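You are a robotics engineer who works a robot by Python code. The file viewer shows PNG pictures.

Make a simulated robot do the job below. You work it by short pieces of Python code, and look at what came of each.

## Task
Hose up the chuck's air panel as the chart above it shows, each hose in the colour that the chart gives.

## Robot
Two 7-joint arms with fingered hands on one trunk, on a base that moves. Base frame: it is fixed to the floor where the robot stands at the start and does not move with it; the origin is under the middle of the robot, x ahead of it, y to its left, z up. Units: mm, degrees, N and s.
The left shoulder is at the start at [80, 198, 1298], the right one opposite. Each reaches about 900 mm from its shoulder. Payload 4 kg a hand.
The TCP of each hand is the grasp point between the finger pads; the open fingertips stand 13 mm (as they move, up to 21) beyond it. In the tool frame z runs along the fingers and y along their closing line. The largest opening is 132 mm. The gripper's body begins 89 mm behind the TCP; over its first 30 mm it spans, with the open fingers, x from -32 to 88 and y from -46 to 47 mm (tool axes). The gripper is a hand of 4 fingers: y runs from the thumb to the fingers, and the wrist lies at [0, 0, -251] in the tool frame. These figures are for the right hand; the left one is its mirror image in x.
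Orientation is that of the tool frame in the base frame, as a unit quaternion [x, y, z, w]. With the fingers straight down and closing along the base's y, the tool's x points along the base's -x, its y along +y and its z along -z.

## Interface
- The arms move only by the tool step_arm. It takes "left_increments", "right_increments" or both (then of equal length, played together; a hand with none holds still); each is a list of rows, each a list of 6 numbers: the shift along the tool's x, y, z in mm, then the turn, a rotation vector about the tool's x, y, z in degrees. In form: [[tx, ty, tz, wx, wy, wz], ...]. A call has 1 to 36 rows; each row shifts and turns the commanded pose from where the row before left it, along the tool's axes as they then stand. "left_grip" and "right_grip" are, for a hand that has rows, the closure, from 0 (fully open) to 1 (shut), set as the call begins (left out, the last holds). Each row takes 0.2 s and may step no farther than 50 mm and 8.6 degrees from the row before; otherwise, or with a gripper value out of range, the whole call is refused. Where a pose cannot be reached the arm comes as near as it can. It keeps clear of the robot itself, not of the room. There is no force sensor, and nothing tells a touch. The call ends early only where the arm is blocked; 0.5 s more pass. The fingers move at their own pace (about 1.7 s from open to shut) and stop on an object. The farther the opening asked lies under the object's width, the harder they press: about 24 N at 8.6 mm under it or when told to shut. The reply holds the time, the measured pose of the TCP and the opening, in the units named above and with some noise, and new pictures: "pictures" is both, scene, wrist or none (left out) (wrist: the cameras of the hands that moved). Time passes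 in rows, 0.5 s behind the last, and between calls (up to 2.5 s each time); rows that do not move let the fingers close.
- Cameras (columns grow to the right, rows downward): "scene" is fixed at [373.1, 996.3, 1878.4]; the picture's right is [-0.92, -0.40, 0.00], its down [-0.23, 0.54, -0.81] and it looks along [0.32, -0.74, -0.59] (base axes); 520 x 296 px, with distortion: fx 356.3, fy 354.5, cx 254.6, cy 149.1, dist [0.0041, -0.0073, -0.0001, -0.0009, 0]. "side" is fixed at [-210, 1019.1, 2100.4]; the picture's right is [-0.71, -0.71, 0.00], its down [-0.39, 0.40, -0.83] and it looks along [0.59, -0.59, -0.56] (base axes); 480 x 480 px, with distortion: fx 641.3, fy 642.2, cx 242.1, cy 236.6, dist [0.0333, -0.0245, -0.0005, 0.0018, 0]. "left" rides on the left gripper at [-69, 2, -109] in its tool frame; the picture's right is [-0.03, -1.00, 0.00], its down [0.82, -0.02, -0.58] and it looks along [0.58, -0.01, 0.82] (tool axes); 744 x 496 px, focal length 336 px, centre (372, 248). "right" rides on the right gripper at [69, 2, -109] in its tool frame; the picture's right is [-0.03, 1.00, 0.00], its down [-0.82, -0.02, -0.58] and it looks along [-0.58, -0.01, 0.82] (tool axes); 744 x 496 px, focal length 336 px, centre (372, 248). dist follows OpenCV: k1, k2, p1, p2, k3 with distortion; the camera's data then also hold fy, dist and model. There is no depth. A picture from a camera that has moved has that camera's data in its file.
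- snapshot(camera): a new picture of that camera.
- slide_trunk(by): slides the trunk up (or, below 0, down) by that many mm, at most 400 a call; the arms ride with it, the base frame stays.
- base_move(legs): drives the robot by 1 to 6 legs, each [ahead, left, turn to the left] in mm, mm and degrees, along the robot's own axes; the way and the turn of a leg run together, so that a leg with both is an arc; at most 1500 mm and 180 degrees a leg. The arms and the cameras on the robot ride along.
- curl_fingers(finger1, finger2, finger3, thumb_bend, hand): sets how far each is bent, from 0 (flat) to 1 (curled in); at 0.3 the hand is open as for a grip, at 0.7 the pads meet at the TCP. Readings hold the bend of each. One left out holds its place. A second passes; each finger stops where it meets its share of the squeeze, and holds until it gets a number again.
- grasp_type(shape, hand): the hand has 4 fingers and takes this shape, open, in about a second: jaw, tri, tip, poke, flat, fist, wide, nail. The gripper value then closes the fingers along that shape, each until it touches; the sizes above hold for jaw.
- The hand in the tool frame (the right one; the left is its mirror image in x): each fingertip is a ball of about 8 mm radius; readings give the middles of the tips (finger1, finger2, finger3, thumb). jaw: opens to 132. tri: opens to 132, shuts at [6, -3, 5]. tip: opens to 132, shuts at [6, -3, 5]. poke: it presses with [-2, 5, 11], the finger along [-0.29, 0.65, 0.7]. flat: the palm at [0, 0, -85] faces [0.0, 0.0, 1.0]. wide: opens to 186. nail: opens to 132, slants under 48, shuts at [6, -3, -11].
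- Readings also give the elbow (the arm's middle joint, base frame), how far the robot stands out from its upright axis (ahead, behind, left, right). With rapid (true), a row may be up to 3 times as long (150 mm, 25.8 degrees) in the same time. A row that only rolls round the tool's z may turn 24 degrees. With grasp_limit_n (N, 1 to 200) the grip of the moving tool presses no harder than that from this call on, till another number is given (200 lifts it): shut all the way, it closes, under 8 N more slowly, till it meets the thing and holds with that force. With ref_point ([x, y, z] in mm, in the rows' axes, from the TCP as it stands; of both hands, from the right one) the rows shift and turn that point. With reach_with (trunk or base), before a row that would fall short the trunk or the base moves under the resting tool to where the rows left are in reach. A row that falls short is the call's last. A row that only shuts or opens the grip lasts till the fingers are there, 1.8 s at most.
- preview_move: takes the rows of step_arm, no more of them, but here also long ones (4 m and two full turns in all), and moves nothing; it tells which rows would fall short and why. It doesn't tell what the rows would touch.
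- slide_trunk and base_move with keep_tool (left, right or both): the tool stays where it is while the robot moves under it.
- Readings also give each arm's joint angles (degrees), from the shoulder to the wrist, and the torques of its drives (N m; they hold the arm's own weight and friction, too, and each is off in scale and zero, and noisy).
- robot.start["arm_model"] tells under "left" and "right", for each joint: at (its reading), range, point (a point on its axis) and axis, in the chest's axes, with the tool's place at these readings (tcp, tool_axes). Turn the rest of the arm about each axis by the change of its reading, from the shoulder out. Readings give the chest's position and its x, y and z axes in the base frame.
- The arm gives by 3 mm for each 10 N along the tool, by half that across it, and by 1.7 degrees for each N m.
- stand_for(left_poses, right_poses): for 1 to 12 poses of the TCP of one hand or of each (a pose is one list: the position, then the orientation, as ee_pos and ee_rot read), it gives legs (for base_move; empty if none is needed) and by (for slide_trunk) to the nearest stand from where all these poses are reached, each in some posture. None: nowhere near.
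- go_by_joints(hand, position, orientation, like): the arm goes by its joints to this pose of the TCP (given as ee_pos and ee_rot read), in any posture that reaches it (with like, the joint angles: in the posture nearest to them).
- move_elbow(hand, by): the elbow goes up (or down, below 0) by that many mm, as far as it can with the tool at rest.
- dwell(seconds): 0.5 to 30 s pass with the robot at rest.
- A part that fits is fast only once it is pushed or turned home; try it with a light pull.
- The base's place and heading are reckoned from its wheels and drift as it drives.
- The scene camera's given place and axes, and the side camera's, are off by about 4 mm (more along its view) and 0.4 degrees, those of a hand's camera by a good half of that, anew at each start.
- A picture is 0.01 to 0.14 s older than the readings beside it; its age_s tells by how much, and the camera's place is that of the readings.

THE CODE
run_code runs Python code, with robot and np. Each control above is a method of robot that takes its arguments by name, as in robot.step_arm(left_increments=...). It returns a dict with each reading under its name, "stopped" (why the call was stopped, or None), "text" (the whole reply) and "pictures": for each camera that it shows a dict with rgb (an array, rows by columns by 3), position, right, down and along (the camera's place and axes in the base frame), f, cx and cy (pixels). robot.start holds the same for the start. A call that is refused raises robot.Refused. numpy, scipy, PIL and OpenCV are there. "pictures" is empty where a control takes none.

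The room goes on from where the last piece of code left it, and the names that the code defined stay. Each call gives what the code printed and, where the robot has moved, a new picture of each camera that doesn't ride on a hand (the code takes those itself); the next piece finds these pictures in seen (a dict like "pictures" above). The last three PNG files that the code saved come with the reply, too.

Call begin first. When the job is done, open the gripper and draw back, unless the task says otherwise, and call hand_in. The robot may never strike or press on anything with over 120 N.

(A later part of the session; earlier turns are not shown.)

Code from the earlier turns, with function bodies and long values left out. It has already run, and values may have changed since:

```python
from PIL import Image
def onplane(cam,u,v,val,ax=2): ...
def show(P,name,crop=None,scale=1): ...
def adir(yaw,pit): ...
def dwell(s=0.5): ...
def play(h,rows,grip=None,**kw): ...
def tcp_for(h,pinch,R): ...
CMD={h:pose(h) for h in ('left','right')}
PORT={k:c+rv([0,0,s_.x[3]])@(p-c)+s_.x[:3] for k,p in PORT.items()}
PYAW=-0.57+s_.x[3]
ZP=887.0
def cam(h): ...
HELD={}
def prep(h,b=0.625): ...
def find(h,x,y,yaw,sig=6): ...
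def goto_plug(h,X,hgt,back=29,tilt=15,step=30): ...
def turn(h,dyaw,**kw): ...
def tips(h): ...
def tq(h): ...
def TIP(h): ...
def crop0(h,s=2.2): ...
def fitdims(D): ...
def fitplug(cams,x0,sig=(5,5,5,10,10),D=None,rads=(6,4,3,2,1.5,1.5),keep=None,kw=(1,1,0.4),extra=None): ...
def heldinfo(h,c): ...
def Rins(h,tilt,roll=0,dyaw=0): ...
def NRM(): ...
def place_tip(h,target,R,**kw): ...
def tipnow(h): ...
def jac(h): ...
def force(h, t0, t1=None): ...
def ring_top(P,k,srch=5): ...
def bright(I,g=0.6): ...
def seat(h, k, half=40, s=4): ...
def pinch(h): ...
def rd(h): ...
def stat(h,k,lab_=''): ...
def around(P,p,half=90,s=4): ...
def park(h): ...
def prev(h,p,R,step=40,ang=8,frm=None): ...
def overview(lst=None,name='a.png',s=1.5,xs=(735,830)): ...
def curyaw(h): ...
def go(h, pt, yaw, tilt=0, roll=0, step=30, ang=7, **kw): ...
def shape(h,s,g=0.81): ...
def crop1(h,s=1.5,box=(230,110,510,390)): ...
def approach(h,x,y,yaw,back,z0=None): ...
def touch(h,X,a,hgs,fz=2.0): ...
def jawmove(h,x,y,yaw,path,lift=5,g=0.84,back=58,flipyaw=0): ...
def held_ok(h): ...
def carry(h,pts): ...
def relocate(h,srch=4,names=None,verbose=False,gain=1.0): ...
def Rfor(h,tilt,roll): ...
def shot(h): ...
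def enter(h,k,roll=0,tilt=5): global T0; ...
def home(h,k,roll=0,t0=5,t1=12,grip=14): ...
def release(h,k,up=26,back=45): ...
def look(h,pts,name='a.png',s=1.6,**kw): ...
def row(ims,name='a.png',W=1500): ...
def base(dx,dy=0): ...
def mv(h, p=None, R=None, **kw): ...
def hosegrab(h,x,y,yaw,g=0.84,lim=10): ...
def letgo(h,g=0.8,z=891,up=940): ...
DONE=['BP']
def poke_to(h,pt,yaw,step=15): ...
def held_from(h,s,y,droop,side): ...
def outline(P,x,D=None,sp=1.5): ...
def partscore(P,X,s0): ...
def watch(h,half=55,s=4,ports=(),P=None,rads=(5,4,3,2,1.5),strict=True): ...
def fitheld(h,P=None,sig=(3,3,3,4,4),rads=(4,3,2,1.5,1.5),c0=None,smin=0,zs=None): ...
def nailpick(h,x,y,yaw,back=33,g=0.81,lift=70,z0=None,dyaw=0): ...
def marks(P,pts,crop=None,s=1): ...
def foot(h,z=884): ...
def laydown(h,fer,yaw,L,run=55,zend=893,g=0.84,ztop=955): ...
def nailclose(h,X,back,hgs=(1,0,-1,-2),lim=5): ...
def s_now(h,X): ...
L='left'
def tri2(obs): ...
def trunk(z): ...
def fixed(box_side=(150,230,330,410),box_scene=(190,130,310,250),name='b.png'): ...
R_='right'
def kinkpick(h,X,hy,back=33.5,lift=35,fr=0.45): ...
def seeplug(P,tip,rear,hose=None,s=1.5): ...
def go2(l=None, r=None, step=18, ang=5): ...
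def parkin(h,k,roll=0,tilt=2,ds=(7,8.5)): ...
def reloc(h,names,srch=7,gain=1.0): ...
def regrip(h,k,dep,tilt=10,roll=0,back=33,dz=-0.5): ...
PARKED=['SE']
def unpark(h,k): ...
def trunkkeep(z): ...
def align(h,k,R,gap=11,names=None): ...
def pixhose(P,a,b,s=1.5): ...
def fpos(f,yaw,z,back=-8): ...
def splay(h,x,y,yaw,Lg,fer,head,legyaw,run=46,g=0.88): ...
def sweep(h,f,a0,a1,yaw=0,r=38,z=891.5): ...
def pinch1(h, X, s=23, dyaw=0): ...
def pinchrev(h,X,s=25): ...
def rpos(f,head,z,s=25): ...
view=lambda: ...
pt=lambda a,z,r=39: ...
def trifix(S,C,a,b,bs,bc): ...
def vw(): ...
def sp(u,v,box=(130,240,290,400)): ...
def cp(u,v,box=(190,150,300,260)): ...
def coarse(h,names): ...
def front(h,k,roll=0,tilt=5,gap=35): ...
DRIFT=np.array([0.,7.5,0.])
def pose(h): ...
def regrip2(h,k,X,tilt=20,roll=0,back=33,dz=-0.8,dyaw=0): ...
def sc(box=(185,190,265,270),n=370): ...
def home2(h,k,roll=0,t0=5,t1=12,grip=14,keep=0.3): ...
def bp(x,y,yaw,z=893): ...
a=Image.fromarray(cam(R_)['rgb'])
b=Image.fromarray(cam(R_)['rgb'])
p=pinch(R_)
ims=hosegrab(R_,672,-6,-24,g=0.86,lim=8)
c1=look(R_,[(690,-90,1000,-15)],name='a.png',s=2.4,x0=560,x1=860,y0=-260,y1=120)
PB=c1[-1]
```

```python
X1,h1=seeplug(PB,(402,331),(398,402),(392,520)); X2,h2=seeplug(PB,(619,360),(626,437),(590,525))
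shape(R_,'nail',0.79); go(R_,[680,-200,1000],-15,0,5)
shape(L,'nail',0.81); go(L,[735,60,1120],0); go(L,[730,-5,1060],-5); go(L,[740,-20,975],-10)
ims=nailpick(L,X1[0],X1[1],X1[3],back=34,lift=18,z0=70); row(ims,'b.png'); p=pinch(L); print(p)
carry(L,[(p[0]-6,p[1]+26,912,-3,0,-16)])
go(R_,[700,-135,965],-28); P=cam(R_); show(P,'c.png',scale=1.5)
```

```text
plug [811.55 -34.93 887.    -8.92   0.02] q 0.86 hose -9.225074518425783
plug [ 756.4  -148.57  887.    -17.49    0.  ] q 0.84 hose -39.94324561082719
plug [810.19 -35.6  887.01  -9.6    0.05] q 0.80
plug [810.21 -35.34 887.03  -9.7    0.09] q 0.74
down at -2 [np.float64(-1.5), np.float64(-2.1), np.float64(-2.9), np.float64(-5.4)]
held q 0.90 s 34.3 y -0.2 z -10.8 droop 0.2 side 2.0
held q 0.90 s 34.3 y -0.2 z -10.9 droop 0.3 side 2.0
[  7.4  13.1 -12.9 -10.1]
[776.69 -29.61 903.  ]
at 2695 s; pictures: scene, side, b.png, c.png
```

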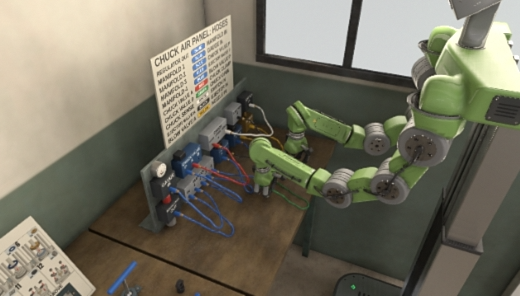

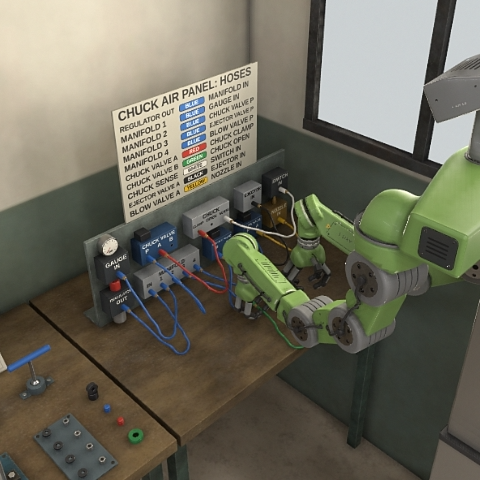

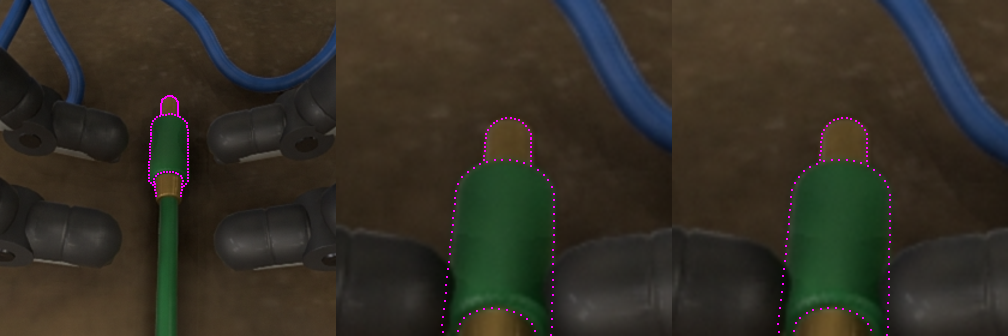

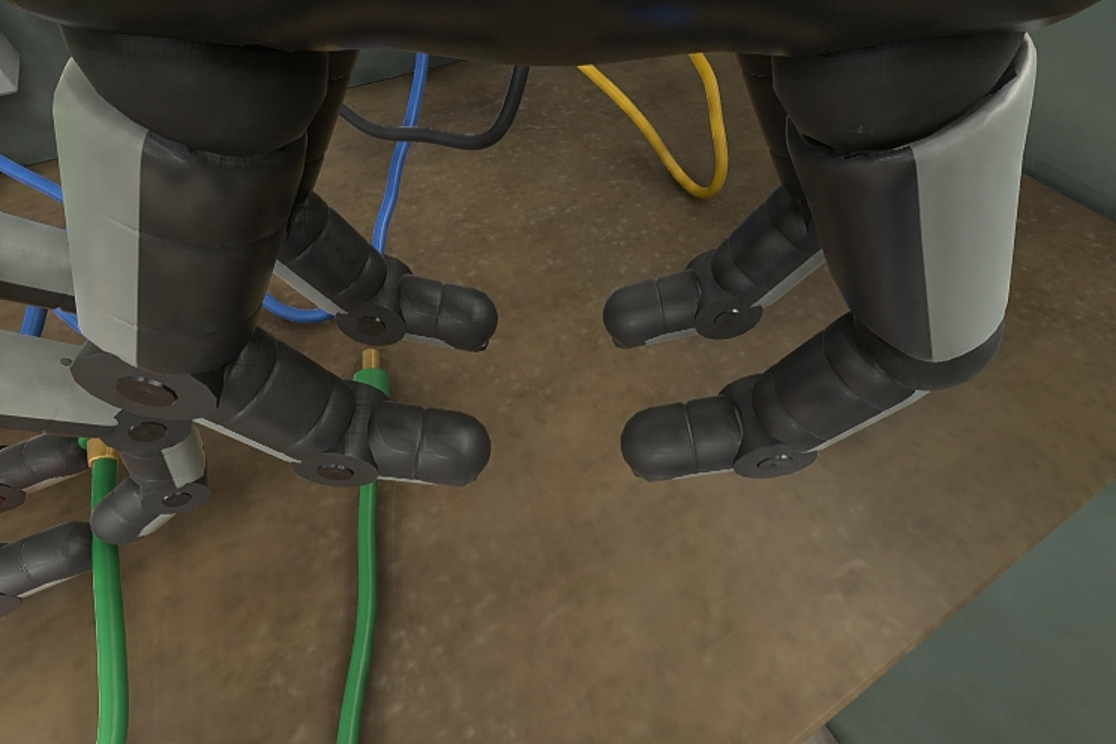

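```python
X2,h2=seeplug(P,(372,350),(370,450),(363,620)); a=X2[:3]-47.5*adir(X2[3],0)
b=onplane(P,366/1.5,580/1.5,884); c_=onplane(P,352/1.5,700/1.5,884); print(a,b,c_)
hy=np.degrees(np.arctan2(*(b-c_)[1::-1])); print(hy)
e=c_+(np.linalg.norm((a-c_)[:2])-70)*adir(hy,0); n=adir(hy+90,0); print(e)
go(R_,[*(e-35*n)[:2],960],hy); go(R_,[*(e-5*n)[:2],950],hy,step=10); P=cam(R_); show(P,'c.png',scale=1.5)
```

```text
plug [781.57 -89.3  887.   -17.31  -0.  ] q 0.51 hose -20.552451909530124
[736.22 -75.17 887.  ] [690.64 -57.87 884.  ] [659.57 -43.84 884.  ]
-24.299510734189973
[671.24 -49.11 884.  ]
at 2701 s; pictures: scene, side, c.png
```

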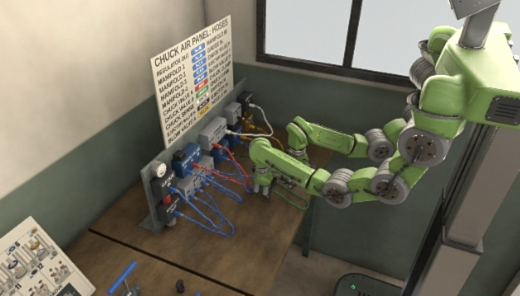

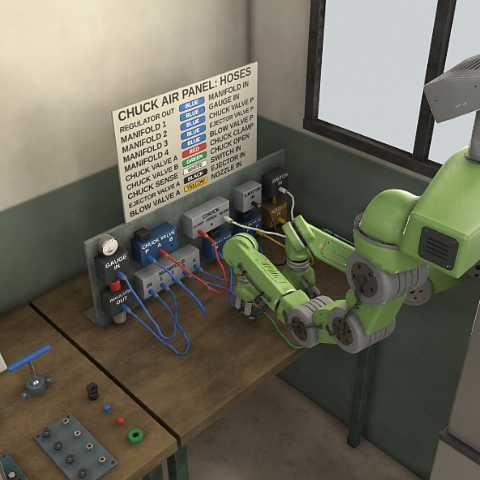

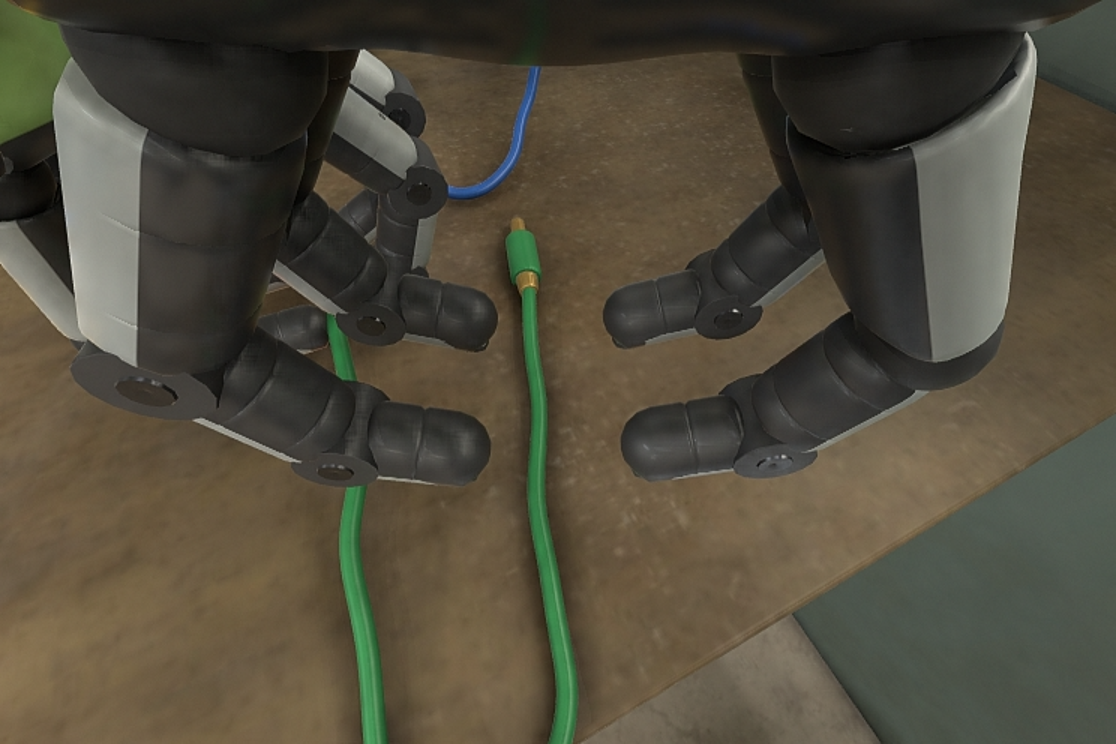

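```python
p0=e-4*n; go(R_,[*p0[:2],893],hy,step=12); t0=tq(R_)
for hg in (2.5,1.5,0.5):
    go(R_,[*p0[:2],ZP+hg],hy); F=force(R_,t0); print(hg,F)
    if F[2]<-2.5: hg+=0.7; break
ims=[crop1(R_,0.8,(130,60,600,495))]
p1=p0-42*n; go(R_,[*p1[:2],ZP+hg],hy-12,step=6,ang=3); ims.append(crop1(R_,0.8,(130,60,600,495)))
p2=p1+40*adir(hy-10,0); go(R_,[*p2[:2],ZP+hg],hy-10,step=6); ims.append(crop1(R_,0.8,(130,60,600,495)))
row(ims,'b.png'); P=cam(R_); show(P,'c.png',scale=1.5); held_ok(L); print(p2)
```

```text
2.5 [-0.36 -0.5   1.19]
1.5 [-0.07  0.04  0.29]
0.5 [ 0.93 -0.3  -1.86]
[ 685.35 -113.58  884.  ]
at 2710 s; pictures: scene, side, b.png, c.png
```

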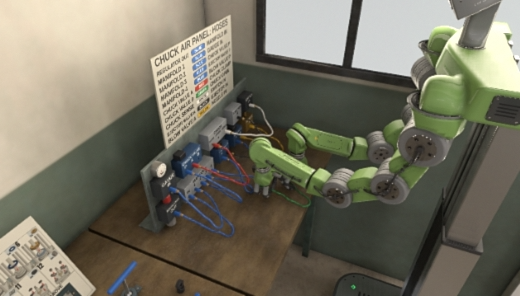

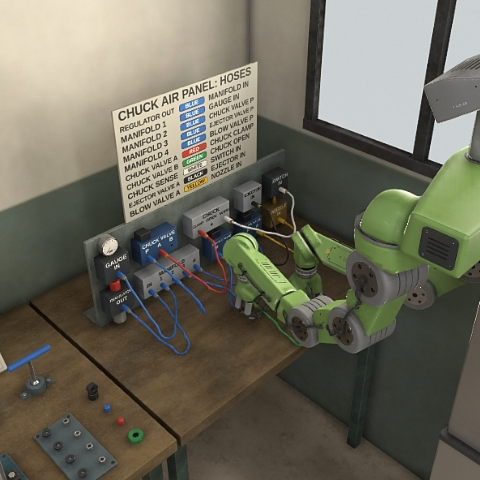

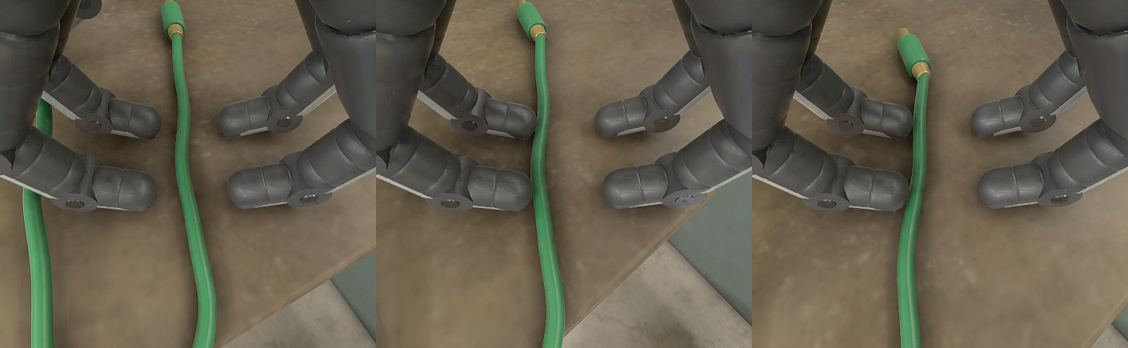

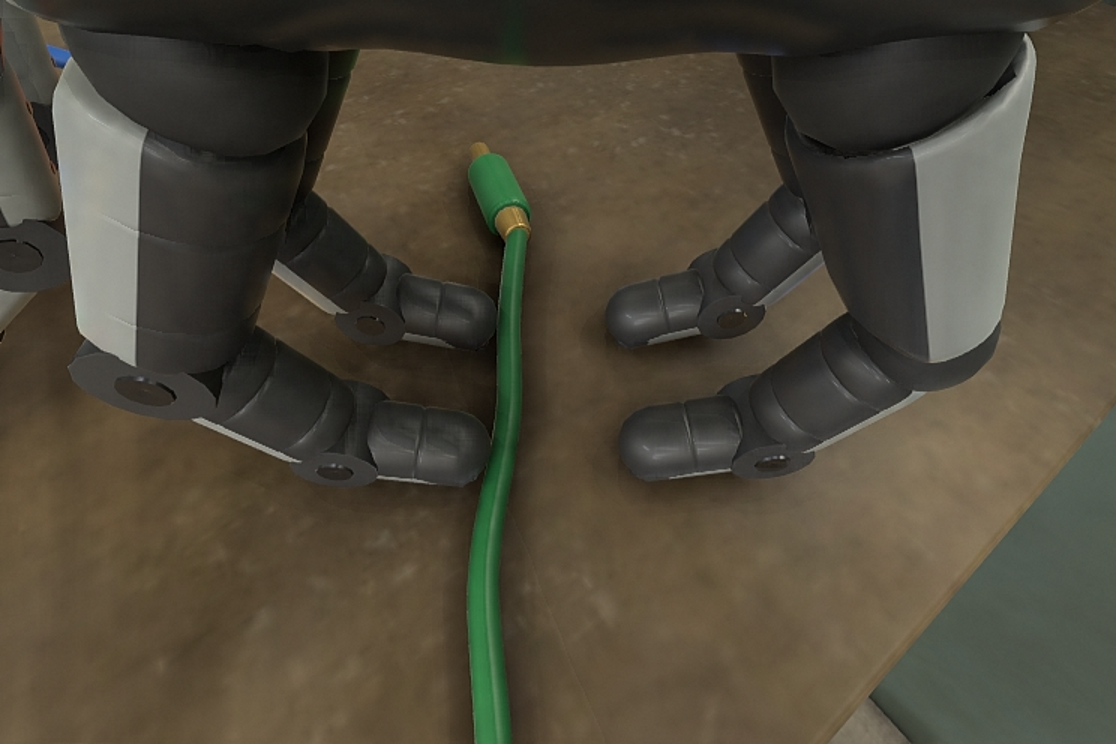

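```python
X2,h2=seeplug(P,(478,143),(519,235),(506,430)); f2=X2[:3]-47.5*adir(X2[3],0); yw=curyaw(R_); ax=adir(yw,0); nn=adir(yw+90,0)
print(f2,(f2-pinch(R_))@ax,(f2-pinch(R_))@nn)
d=(f2-pinch(R_))@ax+13; p3=pinch(R_)+d*ax+1*nn
go(R_,[*p3[:2],ZP+1.0],yw+2,step=4); P=cam(R_); show(P,'c.png',scale=1.5)
```

```text
plug [ 763.57 -138.08  887.    -16.79    0.07] q 0.73 hose -35.631313325079674
[ 718.1  -124.36  887.  ] 33.26672301891475 9.320578104640587
at 2714 s; pictures: scene, side, c.png
```

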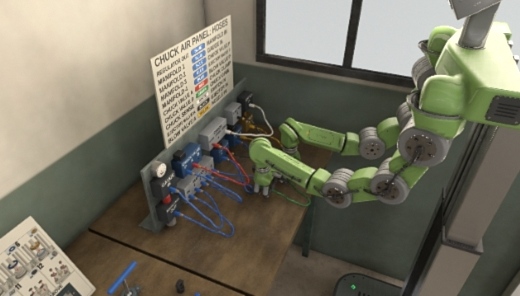

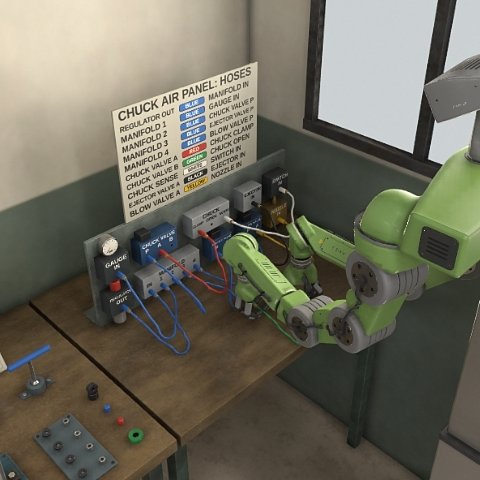

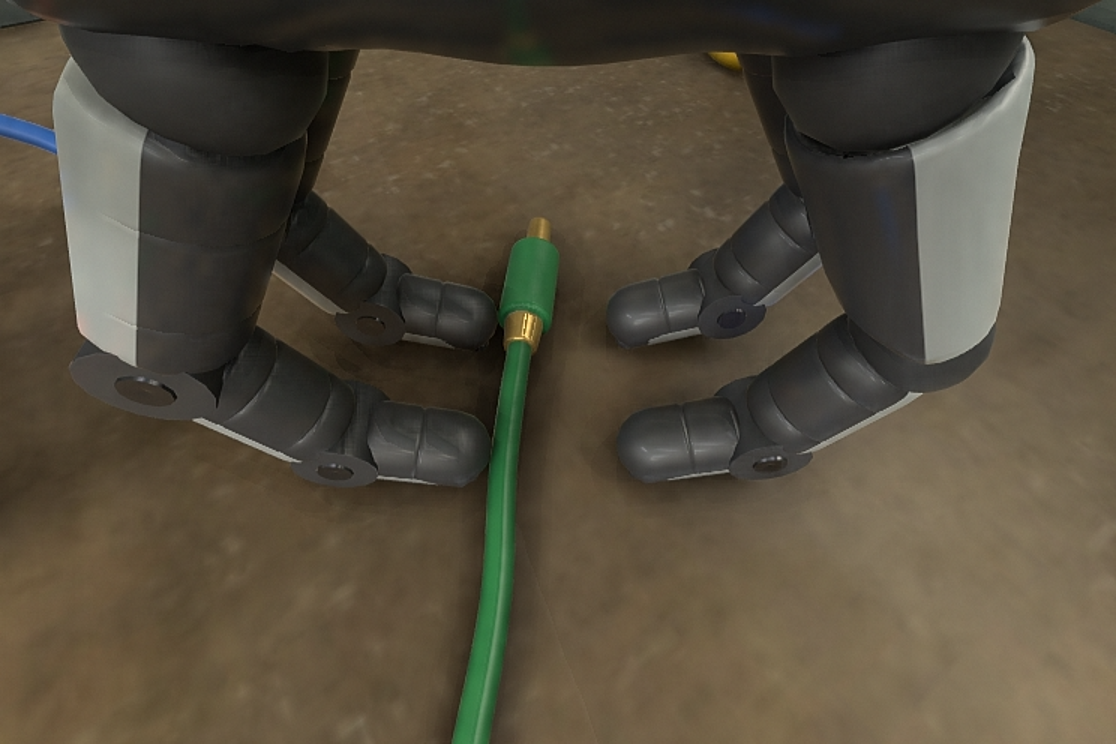

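```python
yw=curyaw(R_); ax=adir(yw,0); nn=adir(yw+90,0); p3=pinch(R_)+6*ax+2*nn
go(R_,[*p3[:2],ZP+0.5],yw-2,step=3); P=cam(R_)
X2,q=fitplug([P],np.r_[pinch(R_)[:2]+34*ax[:2]+4*nn[:2],ZP,yw-4,0],sig=(4,4,0.2,6,0.5),rads=(8,6,4,3,2,1.5)); s=(X2[:3]-pinch(R_))@ax; print(X2,q,s)
if s>35.5 and q>0.5: p3=pinch(R_)+(s-33.5)*ax; go(R_,[*p3[:2],ZP+0.5],yw-2,step=3)
t0=tq(R_)
for hg in (-0.5,-1.5):
    R=CMD[R_][1]; mv(R_,tcp_for(R_,[*p3[:2],ZP+hg],R),R); F=force(R_,t0); print(hg,F)
    if F[2]<-2.5: break
ims=[crop1(R_,1.2)]; play(R_,[[0]*6],grip=1.0,grasp_limit_n=5); dwell(2.0); HELD[R_]=held_from(R_,33.5,0,1,0); ims.append(crop1(R_,1.2)); row(ims,'b.png')
mv(R_,CMD[R_][0]+[0,0,16],step=8); ims.append(watch(R_,56,3,rads=(8,6,4,3,2,1.5))); mv(R_,CMD[R_][0]+[0,0,12],step=12); ims.append(watch(R_,56,3)); print(tips(R_)[:,1]); row(ims,'b.png')
```

```text
[ 758.74 -156.07  887.02  -39.4     0.03] 0.783652881125814 32.88943204634791
-0.5 [ 1.06 -0.24 -1.91]
-1.5 [-0.73  0.18 -1.61]
held q 0.99 s 32.2 y -0.8 z -10.0 droop -0.1 side 1.0
held q 0.97 s 32.0 y -0.8 z -10.1 droop 0.0 side 1.1
[  7.7  12.7 -14.5  -9.9]
at 2721 s; pictures: scene, side, b.png
```

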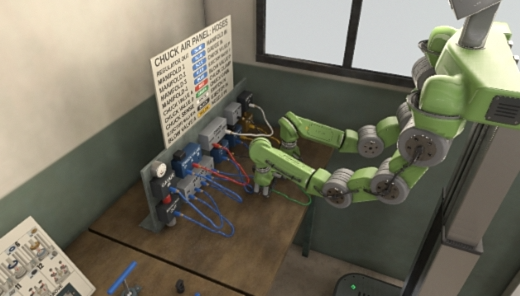

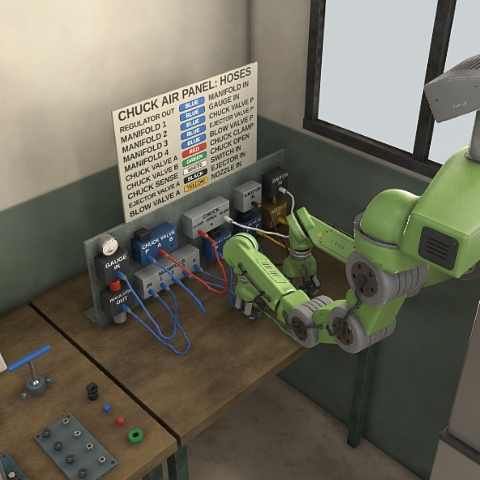

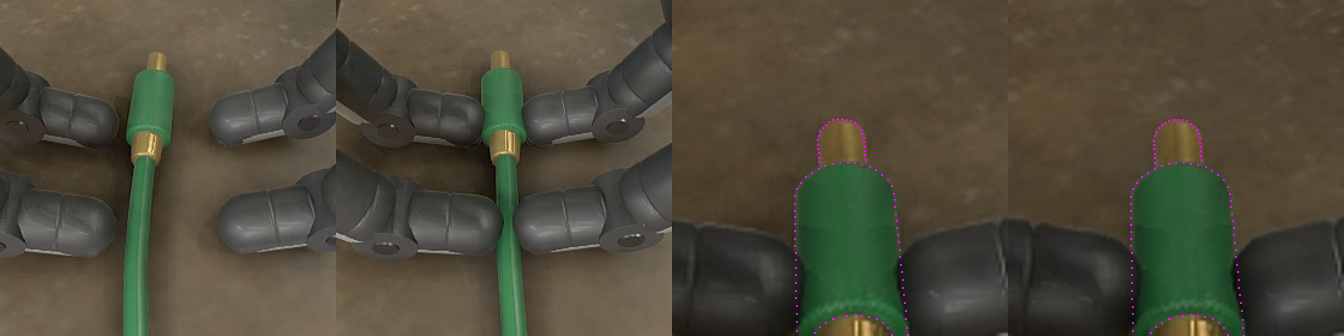

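```python
go2(l=(725,5,950,0,0,-10),r=(705,-145,950,-25,0,8)); held_ok(L); held_ok(R_)
go2(l=(715,15,1040,0,0,-4),r=(712,-160,1040,-8,0,8)); held_ok(L); held_ok(R_)
go2(l=(750,25,1115,2,3,0),r=(745,-165,1120,0,3,10)); held_ok(L); held_ok(R_)
base(112,75); held_ok(L); held_ok(R_); print(pinch(L),pinch(R_))
ims=[watch(L,56,3),watch(R_,56,3)]; row(ims,'c.png'); show(cam(L),'a.png')
S,C=fixed(box_side=(110,170,330,390),box_scene=(180,100,320,240))
```

```text
base [302.2, 45.6, 0.3] chest [304.4, 40.8, 1408.4]
[ 859.92  100.69 1116.01] [ 854.53  -89.52 1120.21]
held q 0.88 s 33.9 y -0.4 z -9.7 droop 2.6 side 2.6
held q 1.00 s 31.8 y -0.9 z -10.3 droop 0.9 side 1.7
at 2731 s; pictures: scene, side, c.png, a.png, b.png
```

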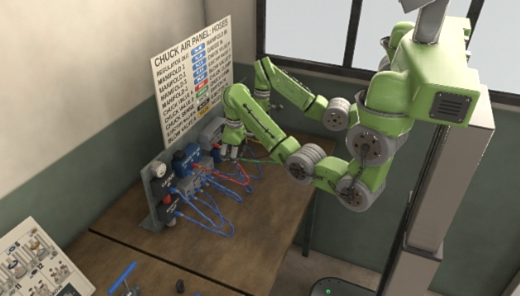

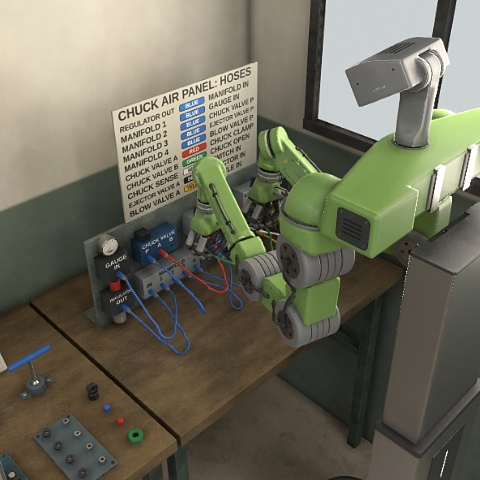

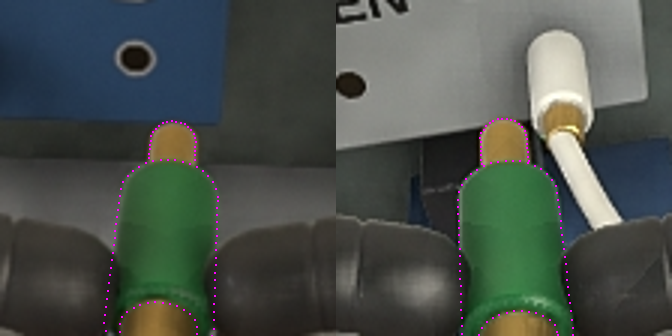

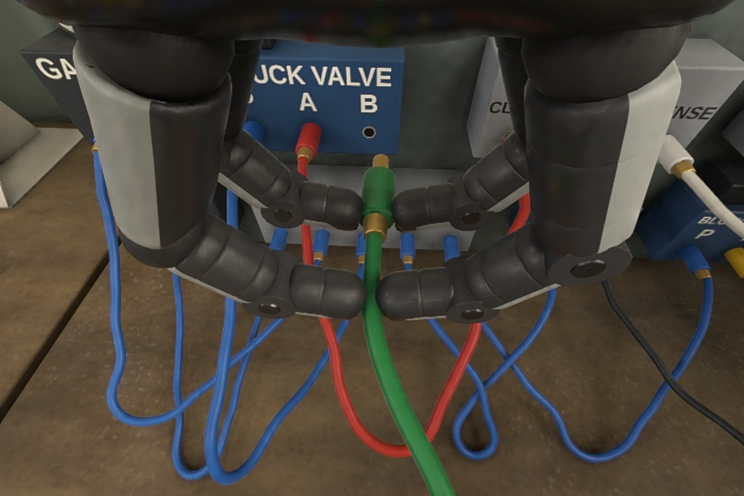

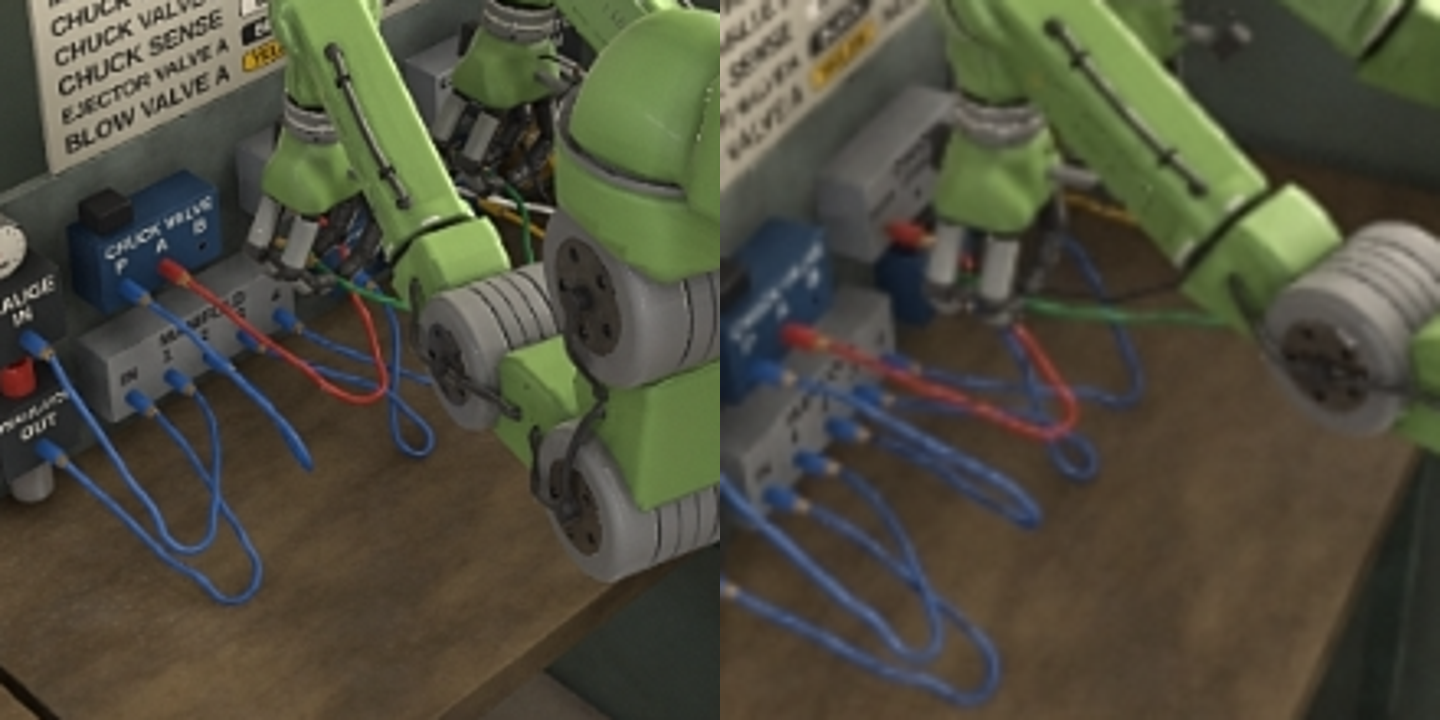

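```python
go2(l=(897,108,1088,2,4,18),r=(862,-100,1122,0,3,14)); held_ok(L); held_ok(R_)
watch(L); dr=heldinfo(L,HELD[L])[3]; tl=float(np.clip(dr+1.5,1,22))
im=front(L,'CB',18,tl)
row([im,crop1(L,1.2)],'c.png'); print(tl, CMD[L][0]-pose(L)[0])
```

```text
held q 0.89 s 33.9 y -0.5 z -9.9 droop 2.7 side 2.9
coarse (1, 0)
ports 1 shift [ 0.03 -0.21 -0.03]
held q 0.88 s 34.1 y -0.5 z -9.6 droop 2.4 side 2.9
align CB [([0.4, -2.0, -0.3], 1), ([0.1, -0.1, 0.0], 1), ([0.1, 0.1, 0.3], 1)]
held q 0.87 s 33.9 y -0.4 z -9.8 droop 2.5 side 2.9
tip moved in hand [-0.15  0.06 -0.13]
4.159295604113682 [-1.54 -0.81 -0.49]
at 2736 s; pictures: scene, side, c.png
```

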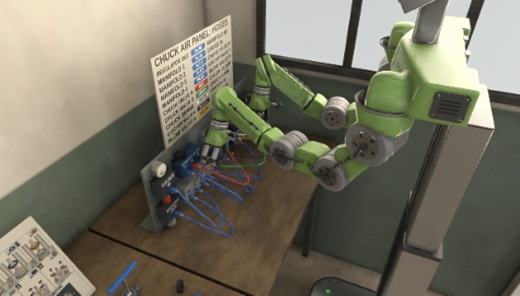

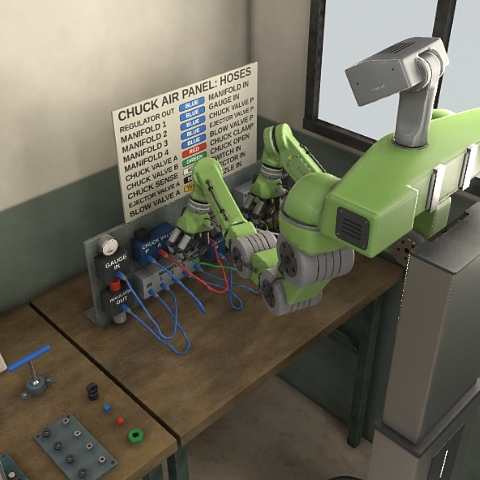

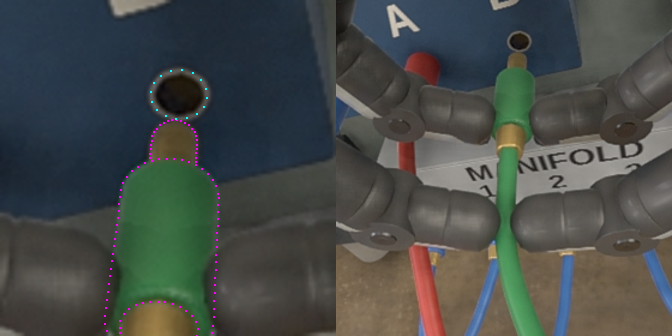

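```python
ims=enter(L,'CB',18,tl); row(ims,'c.png')
```

```text
cmd 2 depth 3.1 F [0.97 0.05 0.98]
cmd 5 depth 4.4 F [ 3.21 -0.14  0.42]
at 2739 s; pictures: scene, side, c.png
```

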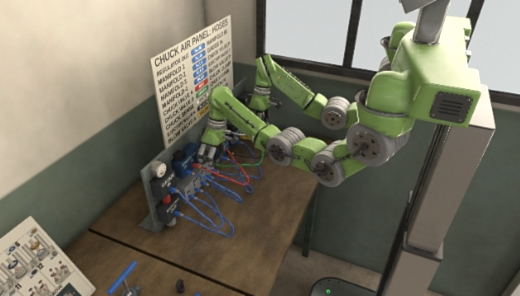

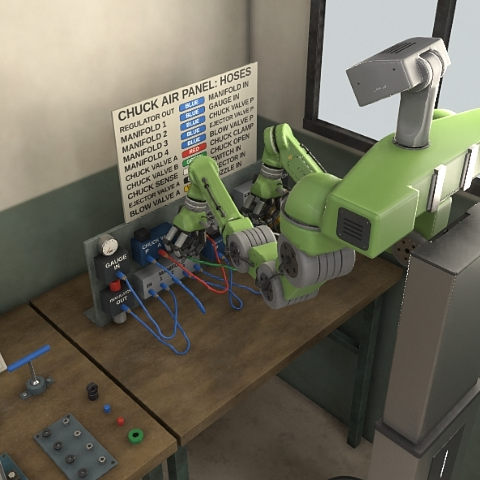

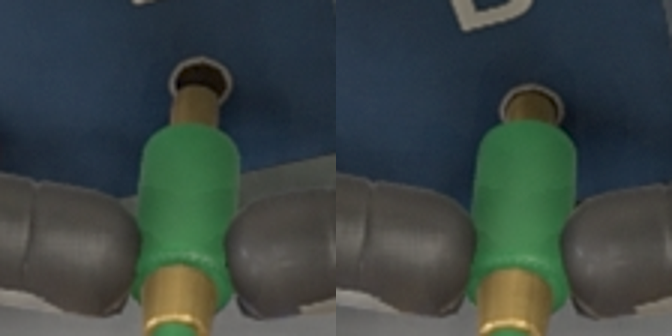

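```python
ims=home2(L,'CB',18,tl,6,keep=0.6); row(ims,'c.png')
```

```text
push ['7:7.0/1N', '9:7.3/4N', '11:8.8/5N', '13:9.4/7N', '15:13.3/6N', '17:14.1/8N', '19:15.8/9N', '21:16.0/11N']
pull ['15:15.4/5N', '11:14.3/-3N', '9:13.8/-5N', '13.5:14.1/-0N']
at 2746 s; pictures: scene, side, c.png
```

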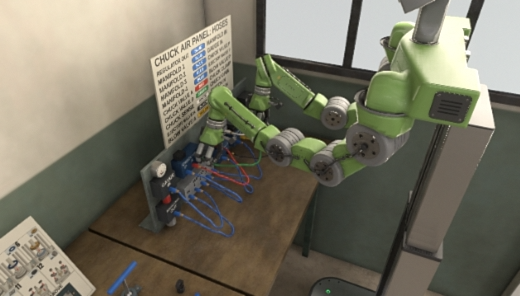

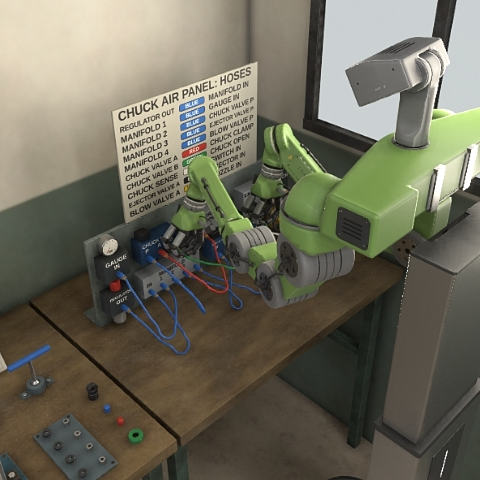

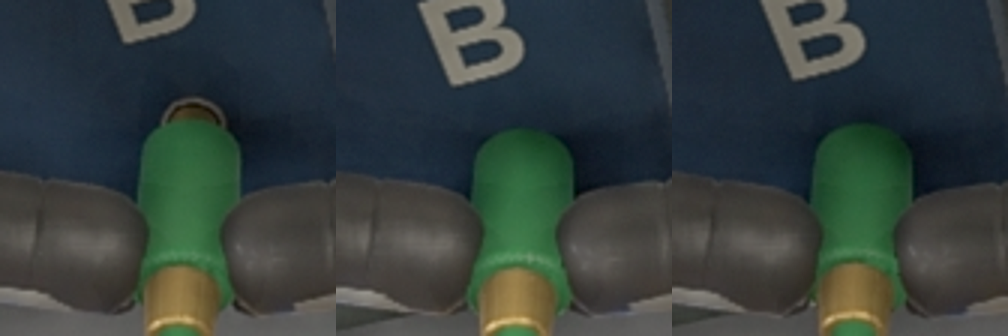

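```python
P,im=release(L,'CB'); row([im,Image.fromarray(P['rgb'])],'a.png')
go(L,[895,105,1125],0,10,0,step=15)
carry(R_,[(848,-130,1125,0,3,16)])
go(L,[895,14,1118],0,13,0,step=15)
free=[n for n in PORT if n not in DONE and n not in PARKED]; coarse(L,free); P=reloc(L,free)
X,q=fitplug([P],np.r_[PORT['CL']+7*NRM(),PYAW,0],sig=(3,.3,.15,2,2),keep=lambda ci,P,l,u:l[:,0]<-9); print(X-np.r_[PORT['CL'],0,0],q, CMD[L][0]-pose(L)[0]); show(P,'c.png')
```

```text
CB seated depth 13.2 q 0.78 ports 0
coarse (0, 0)
ports 0 shift [0. 0. 0.]
[ 8.01  0.12  0.   -3.34  0.05] 0.7507885664358908 [ 0.58  0.91 -0.2 ]
at 2754 s; pictures: scene, side, a.png, c.png
```

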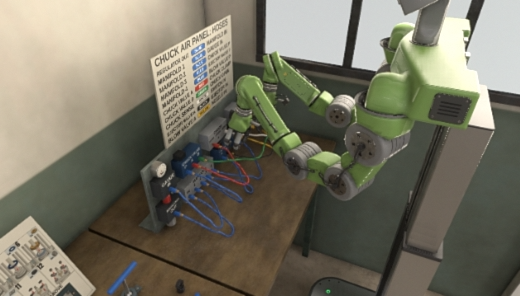

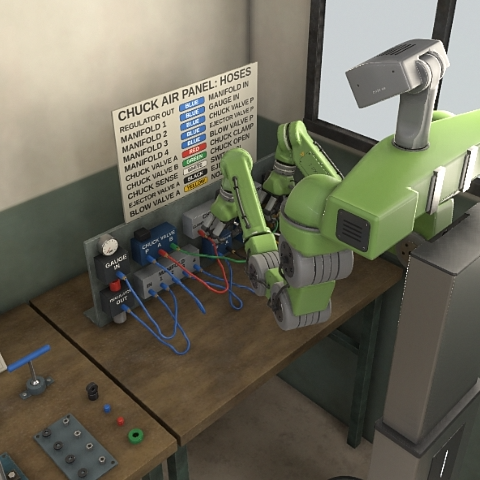

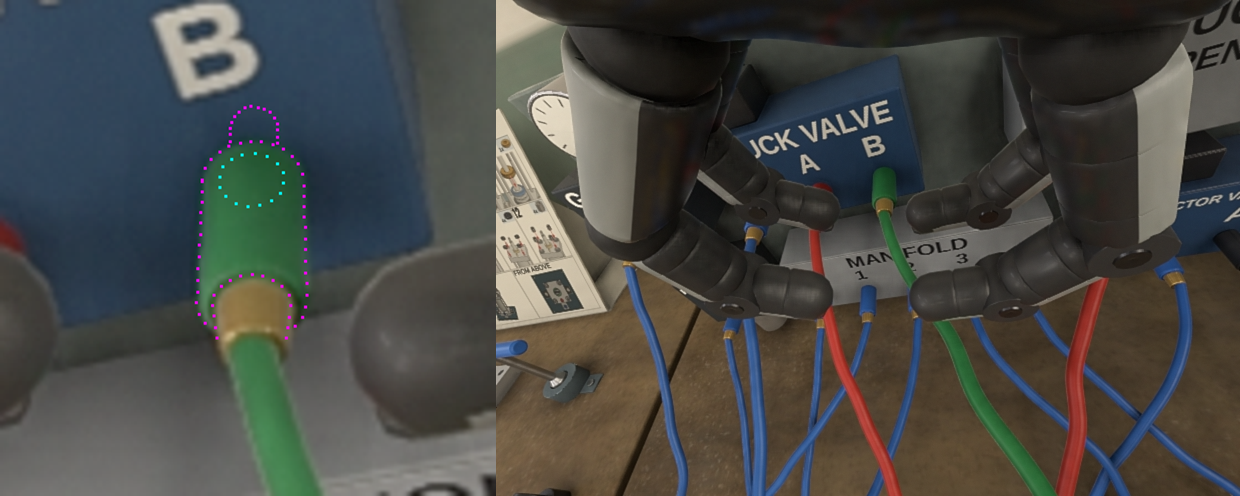

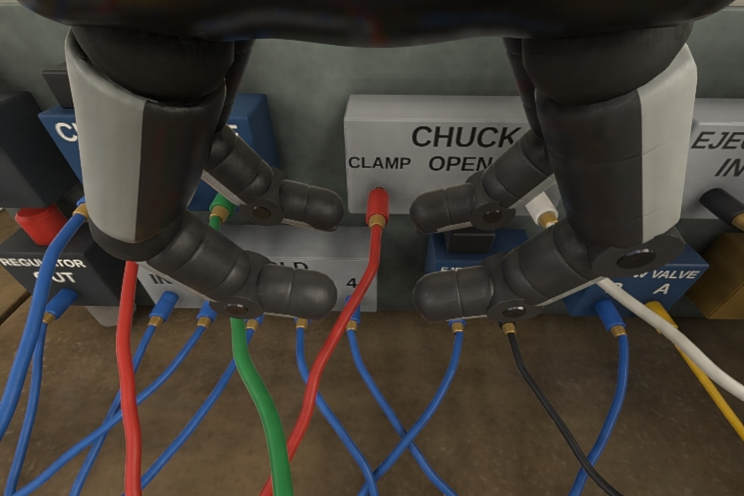

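```python
X=np.r_[PORT['CL']+7*NRM(),PYAW,0.5]
ims=regrip2(L,'CL',X,tilt=11,back=32,dz=-0.7); ims.append(watch(L,56,3,rads=(6,4,3,2,1.5),strict=False)); row(ims,'c.png')
```

```text
coarse (0, 0)
ports 0 shift [0. 0. 0.]
ports 0 shift [0. 0. 0.]
ports 0 shift [0. 0. 0.]
[  7.9  13.2 -13.  -11.1]
held q 0.77 s 37.7 y 0.3 z -13.9 droop 23.2 side -2.6
at 2760 s; pictures: scene, side, c.png
```

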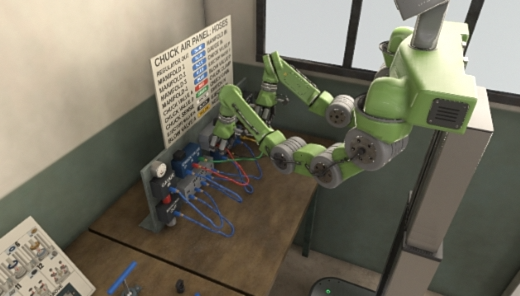

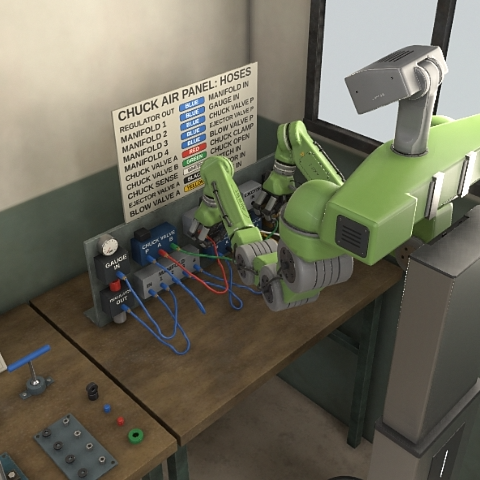

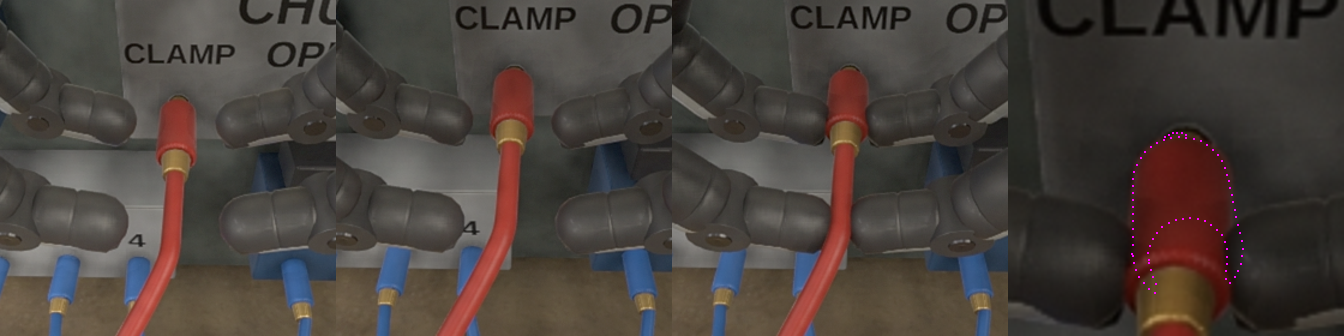

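```python
HELD[L]=held_from(L,33.5,0,9,0); play(L,[[0]*6],grip=1.0,grasp_limit_n=9)
im=unpark(L,'CL'); print(tips(L)[:,1],PARKED); row([im,crop1(L,1.2)],'c.png')
```

```text
[-0.6  -0.26  0.28]
[-0.93  0.46  0.04]
[ 0.17 -0.39 -0.92]
held q 1.00 s 34.0 y -1.1 z -10.6 droop 7.7 side 1.6
[  7.9  13.2 -13.   -9.5] []
at 2765 s; pictures: scene, side, c.png
```

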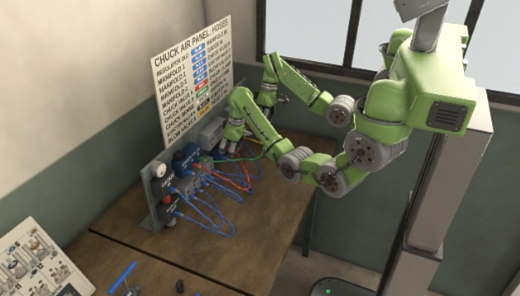

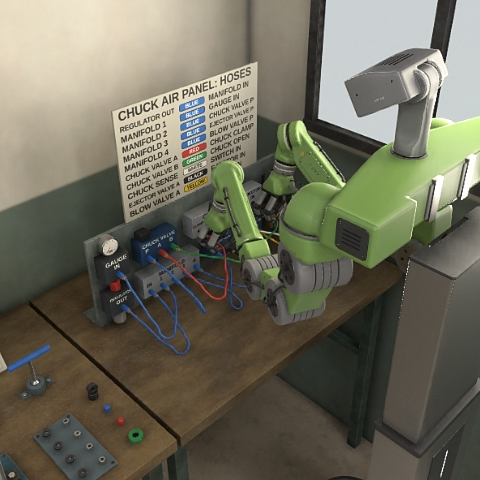

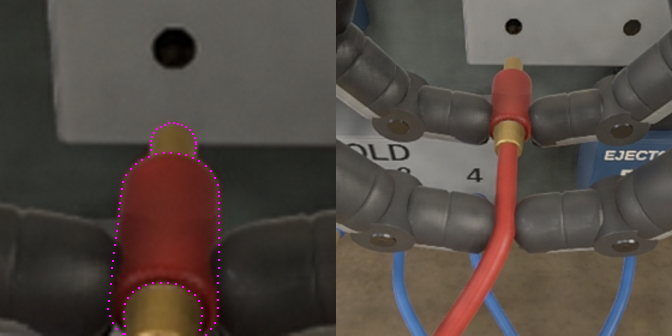

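```python
carry(L,[(905,40,1098,0,9,-8),(900,82,1108,0,8,-20)])
carry(R_,[(875,-60,1115,0,3,0),(895,-42,1085,0,3,-13)])
watch(R_); dr=heldinfo(R_,HELD[R_])[3]; tl=float(np.clip(dr+1.5,1,22))
im=front(R_,'OP',-13,tl)
row([im,crop1(R_,1.2),watch(L,56,3)],'c.png'); print(tl, CMD[R_][0]-pose(R_)[0])
```

```text
held q 1.00 s 31.9 y -0.9 z -10.0 droop 0.6 side 2.1
coarse (2, 0)
ports 2 shift [-1.6   1.32 -0.44]
held q 0.98 s 31.9 y -0.9 z -9.9 droop 0.3 side 1.9
align OP [([-0.3, -0.3, 0.0], 2), ([0.4, -0.5, -0.6], 2), ([0.7, -0.2, 0.1], 2)]
held q 1.00 s 32.0 y -0.9 z -9.7 droop 0.5 side 1.9
tip moved in hand [-0.18  0.05  0.36]
held q 0.90 s 34.1 y -1.3 z -10.6 droop 6.8 side 1.8
2.0943407024027847 [-0.84 -0.62 -0.67]
at 2774 s; pictures: scene, side, c.png
```

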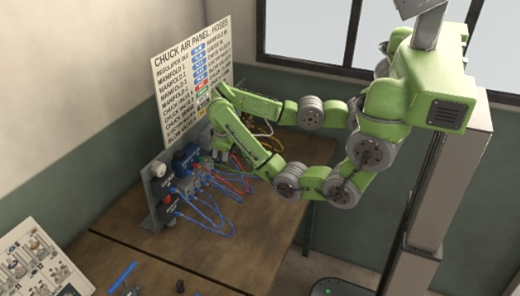

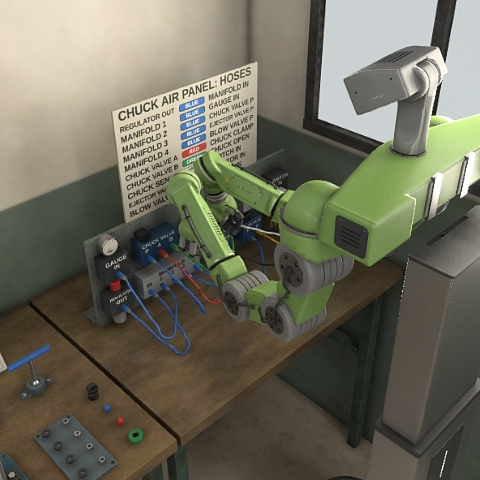

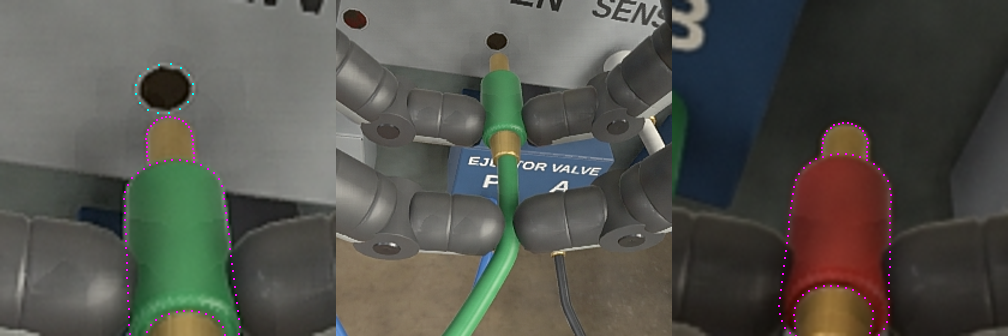

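```python
ims=enter(R_,'OP',-13,tl); row(ims,'c.png')
```

```text
cmd 2 depth 3.6 F [ 2.47  1.13 -1.89]
cmd 5 depth 7.1 F [ 4.52  0.59 -1.23]
at 2776 s; pictures: scene, side, c.png
```

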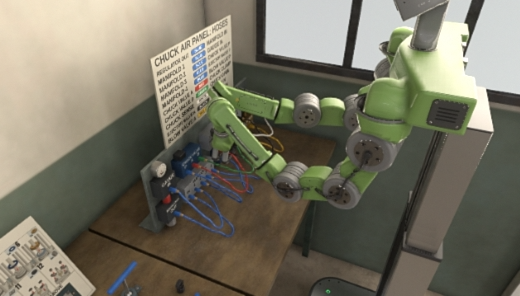

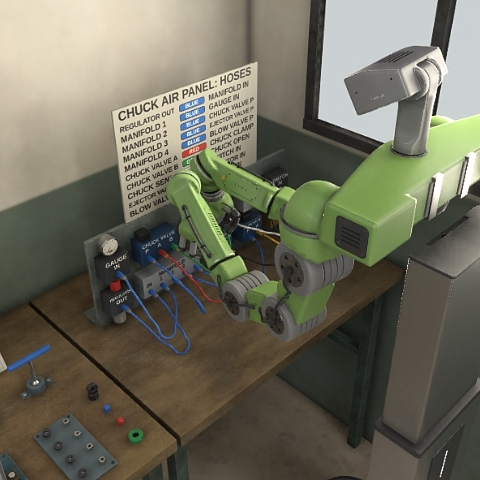

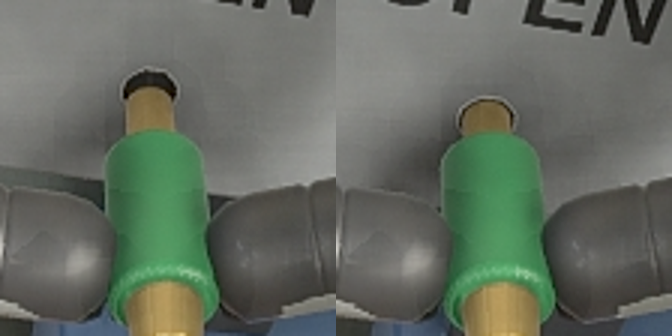

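```python
DRIFT[0]=1.5
ims=home2(R_,'OP',-13,tl,6,keep=0.6); row(ims,'c.png')
```

```text
push ['7:5.3/6N', '9:6.9/4N', '11:8.5/6N', '13:8.9/9N', '15:9.3/12N', '17:11.3/15N', '19:15.4/12N', '21:15.6/15N']
pull ['15:15.0/4N', '11:13.2/-6N', '13.5:13.4/-2N']
at 2783 s; pictures: scene, side, c.png
```

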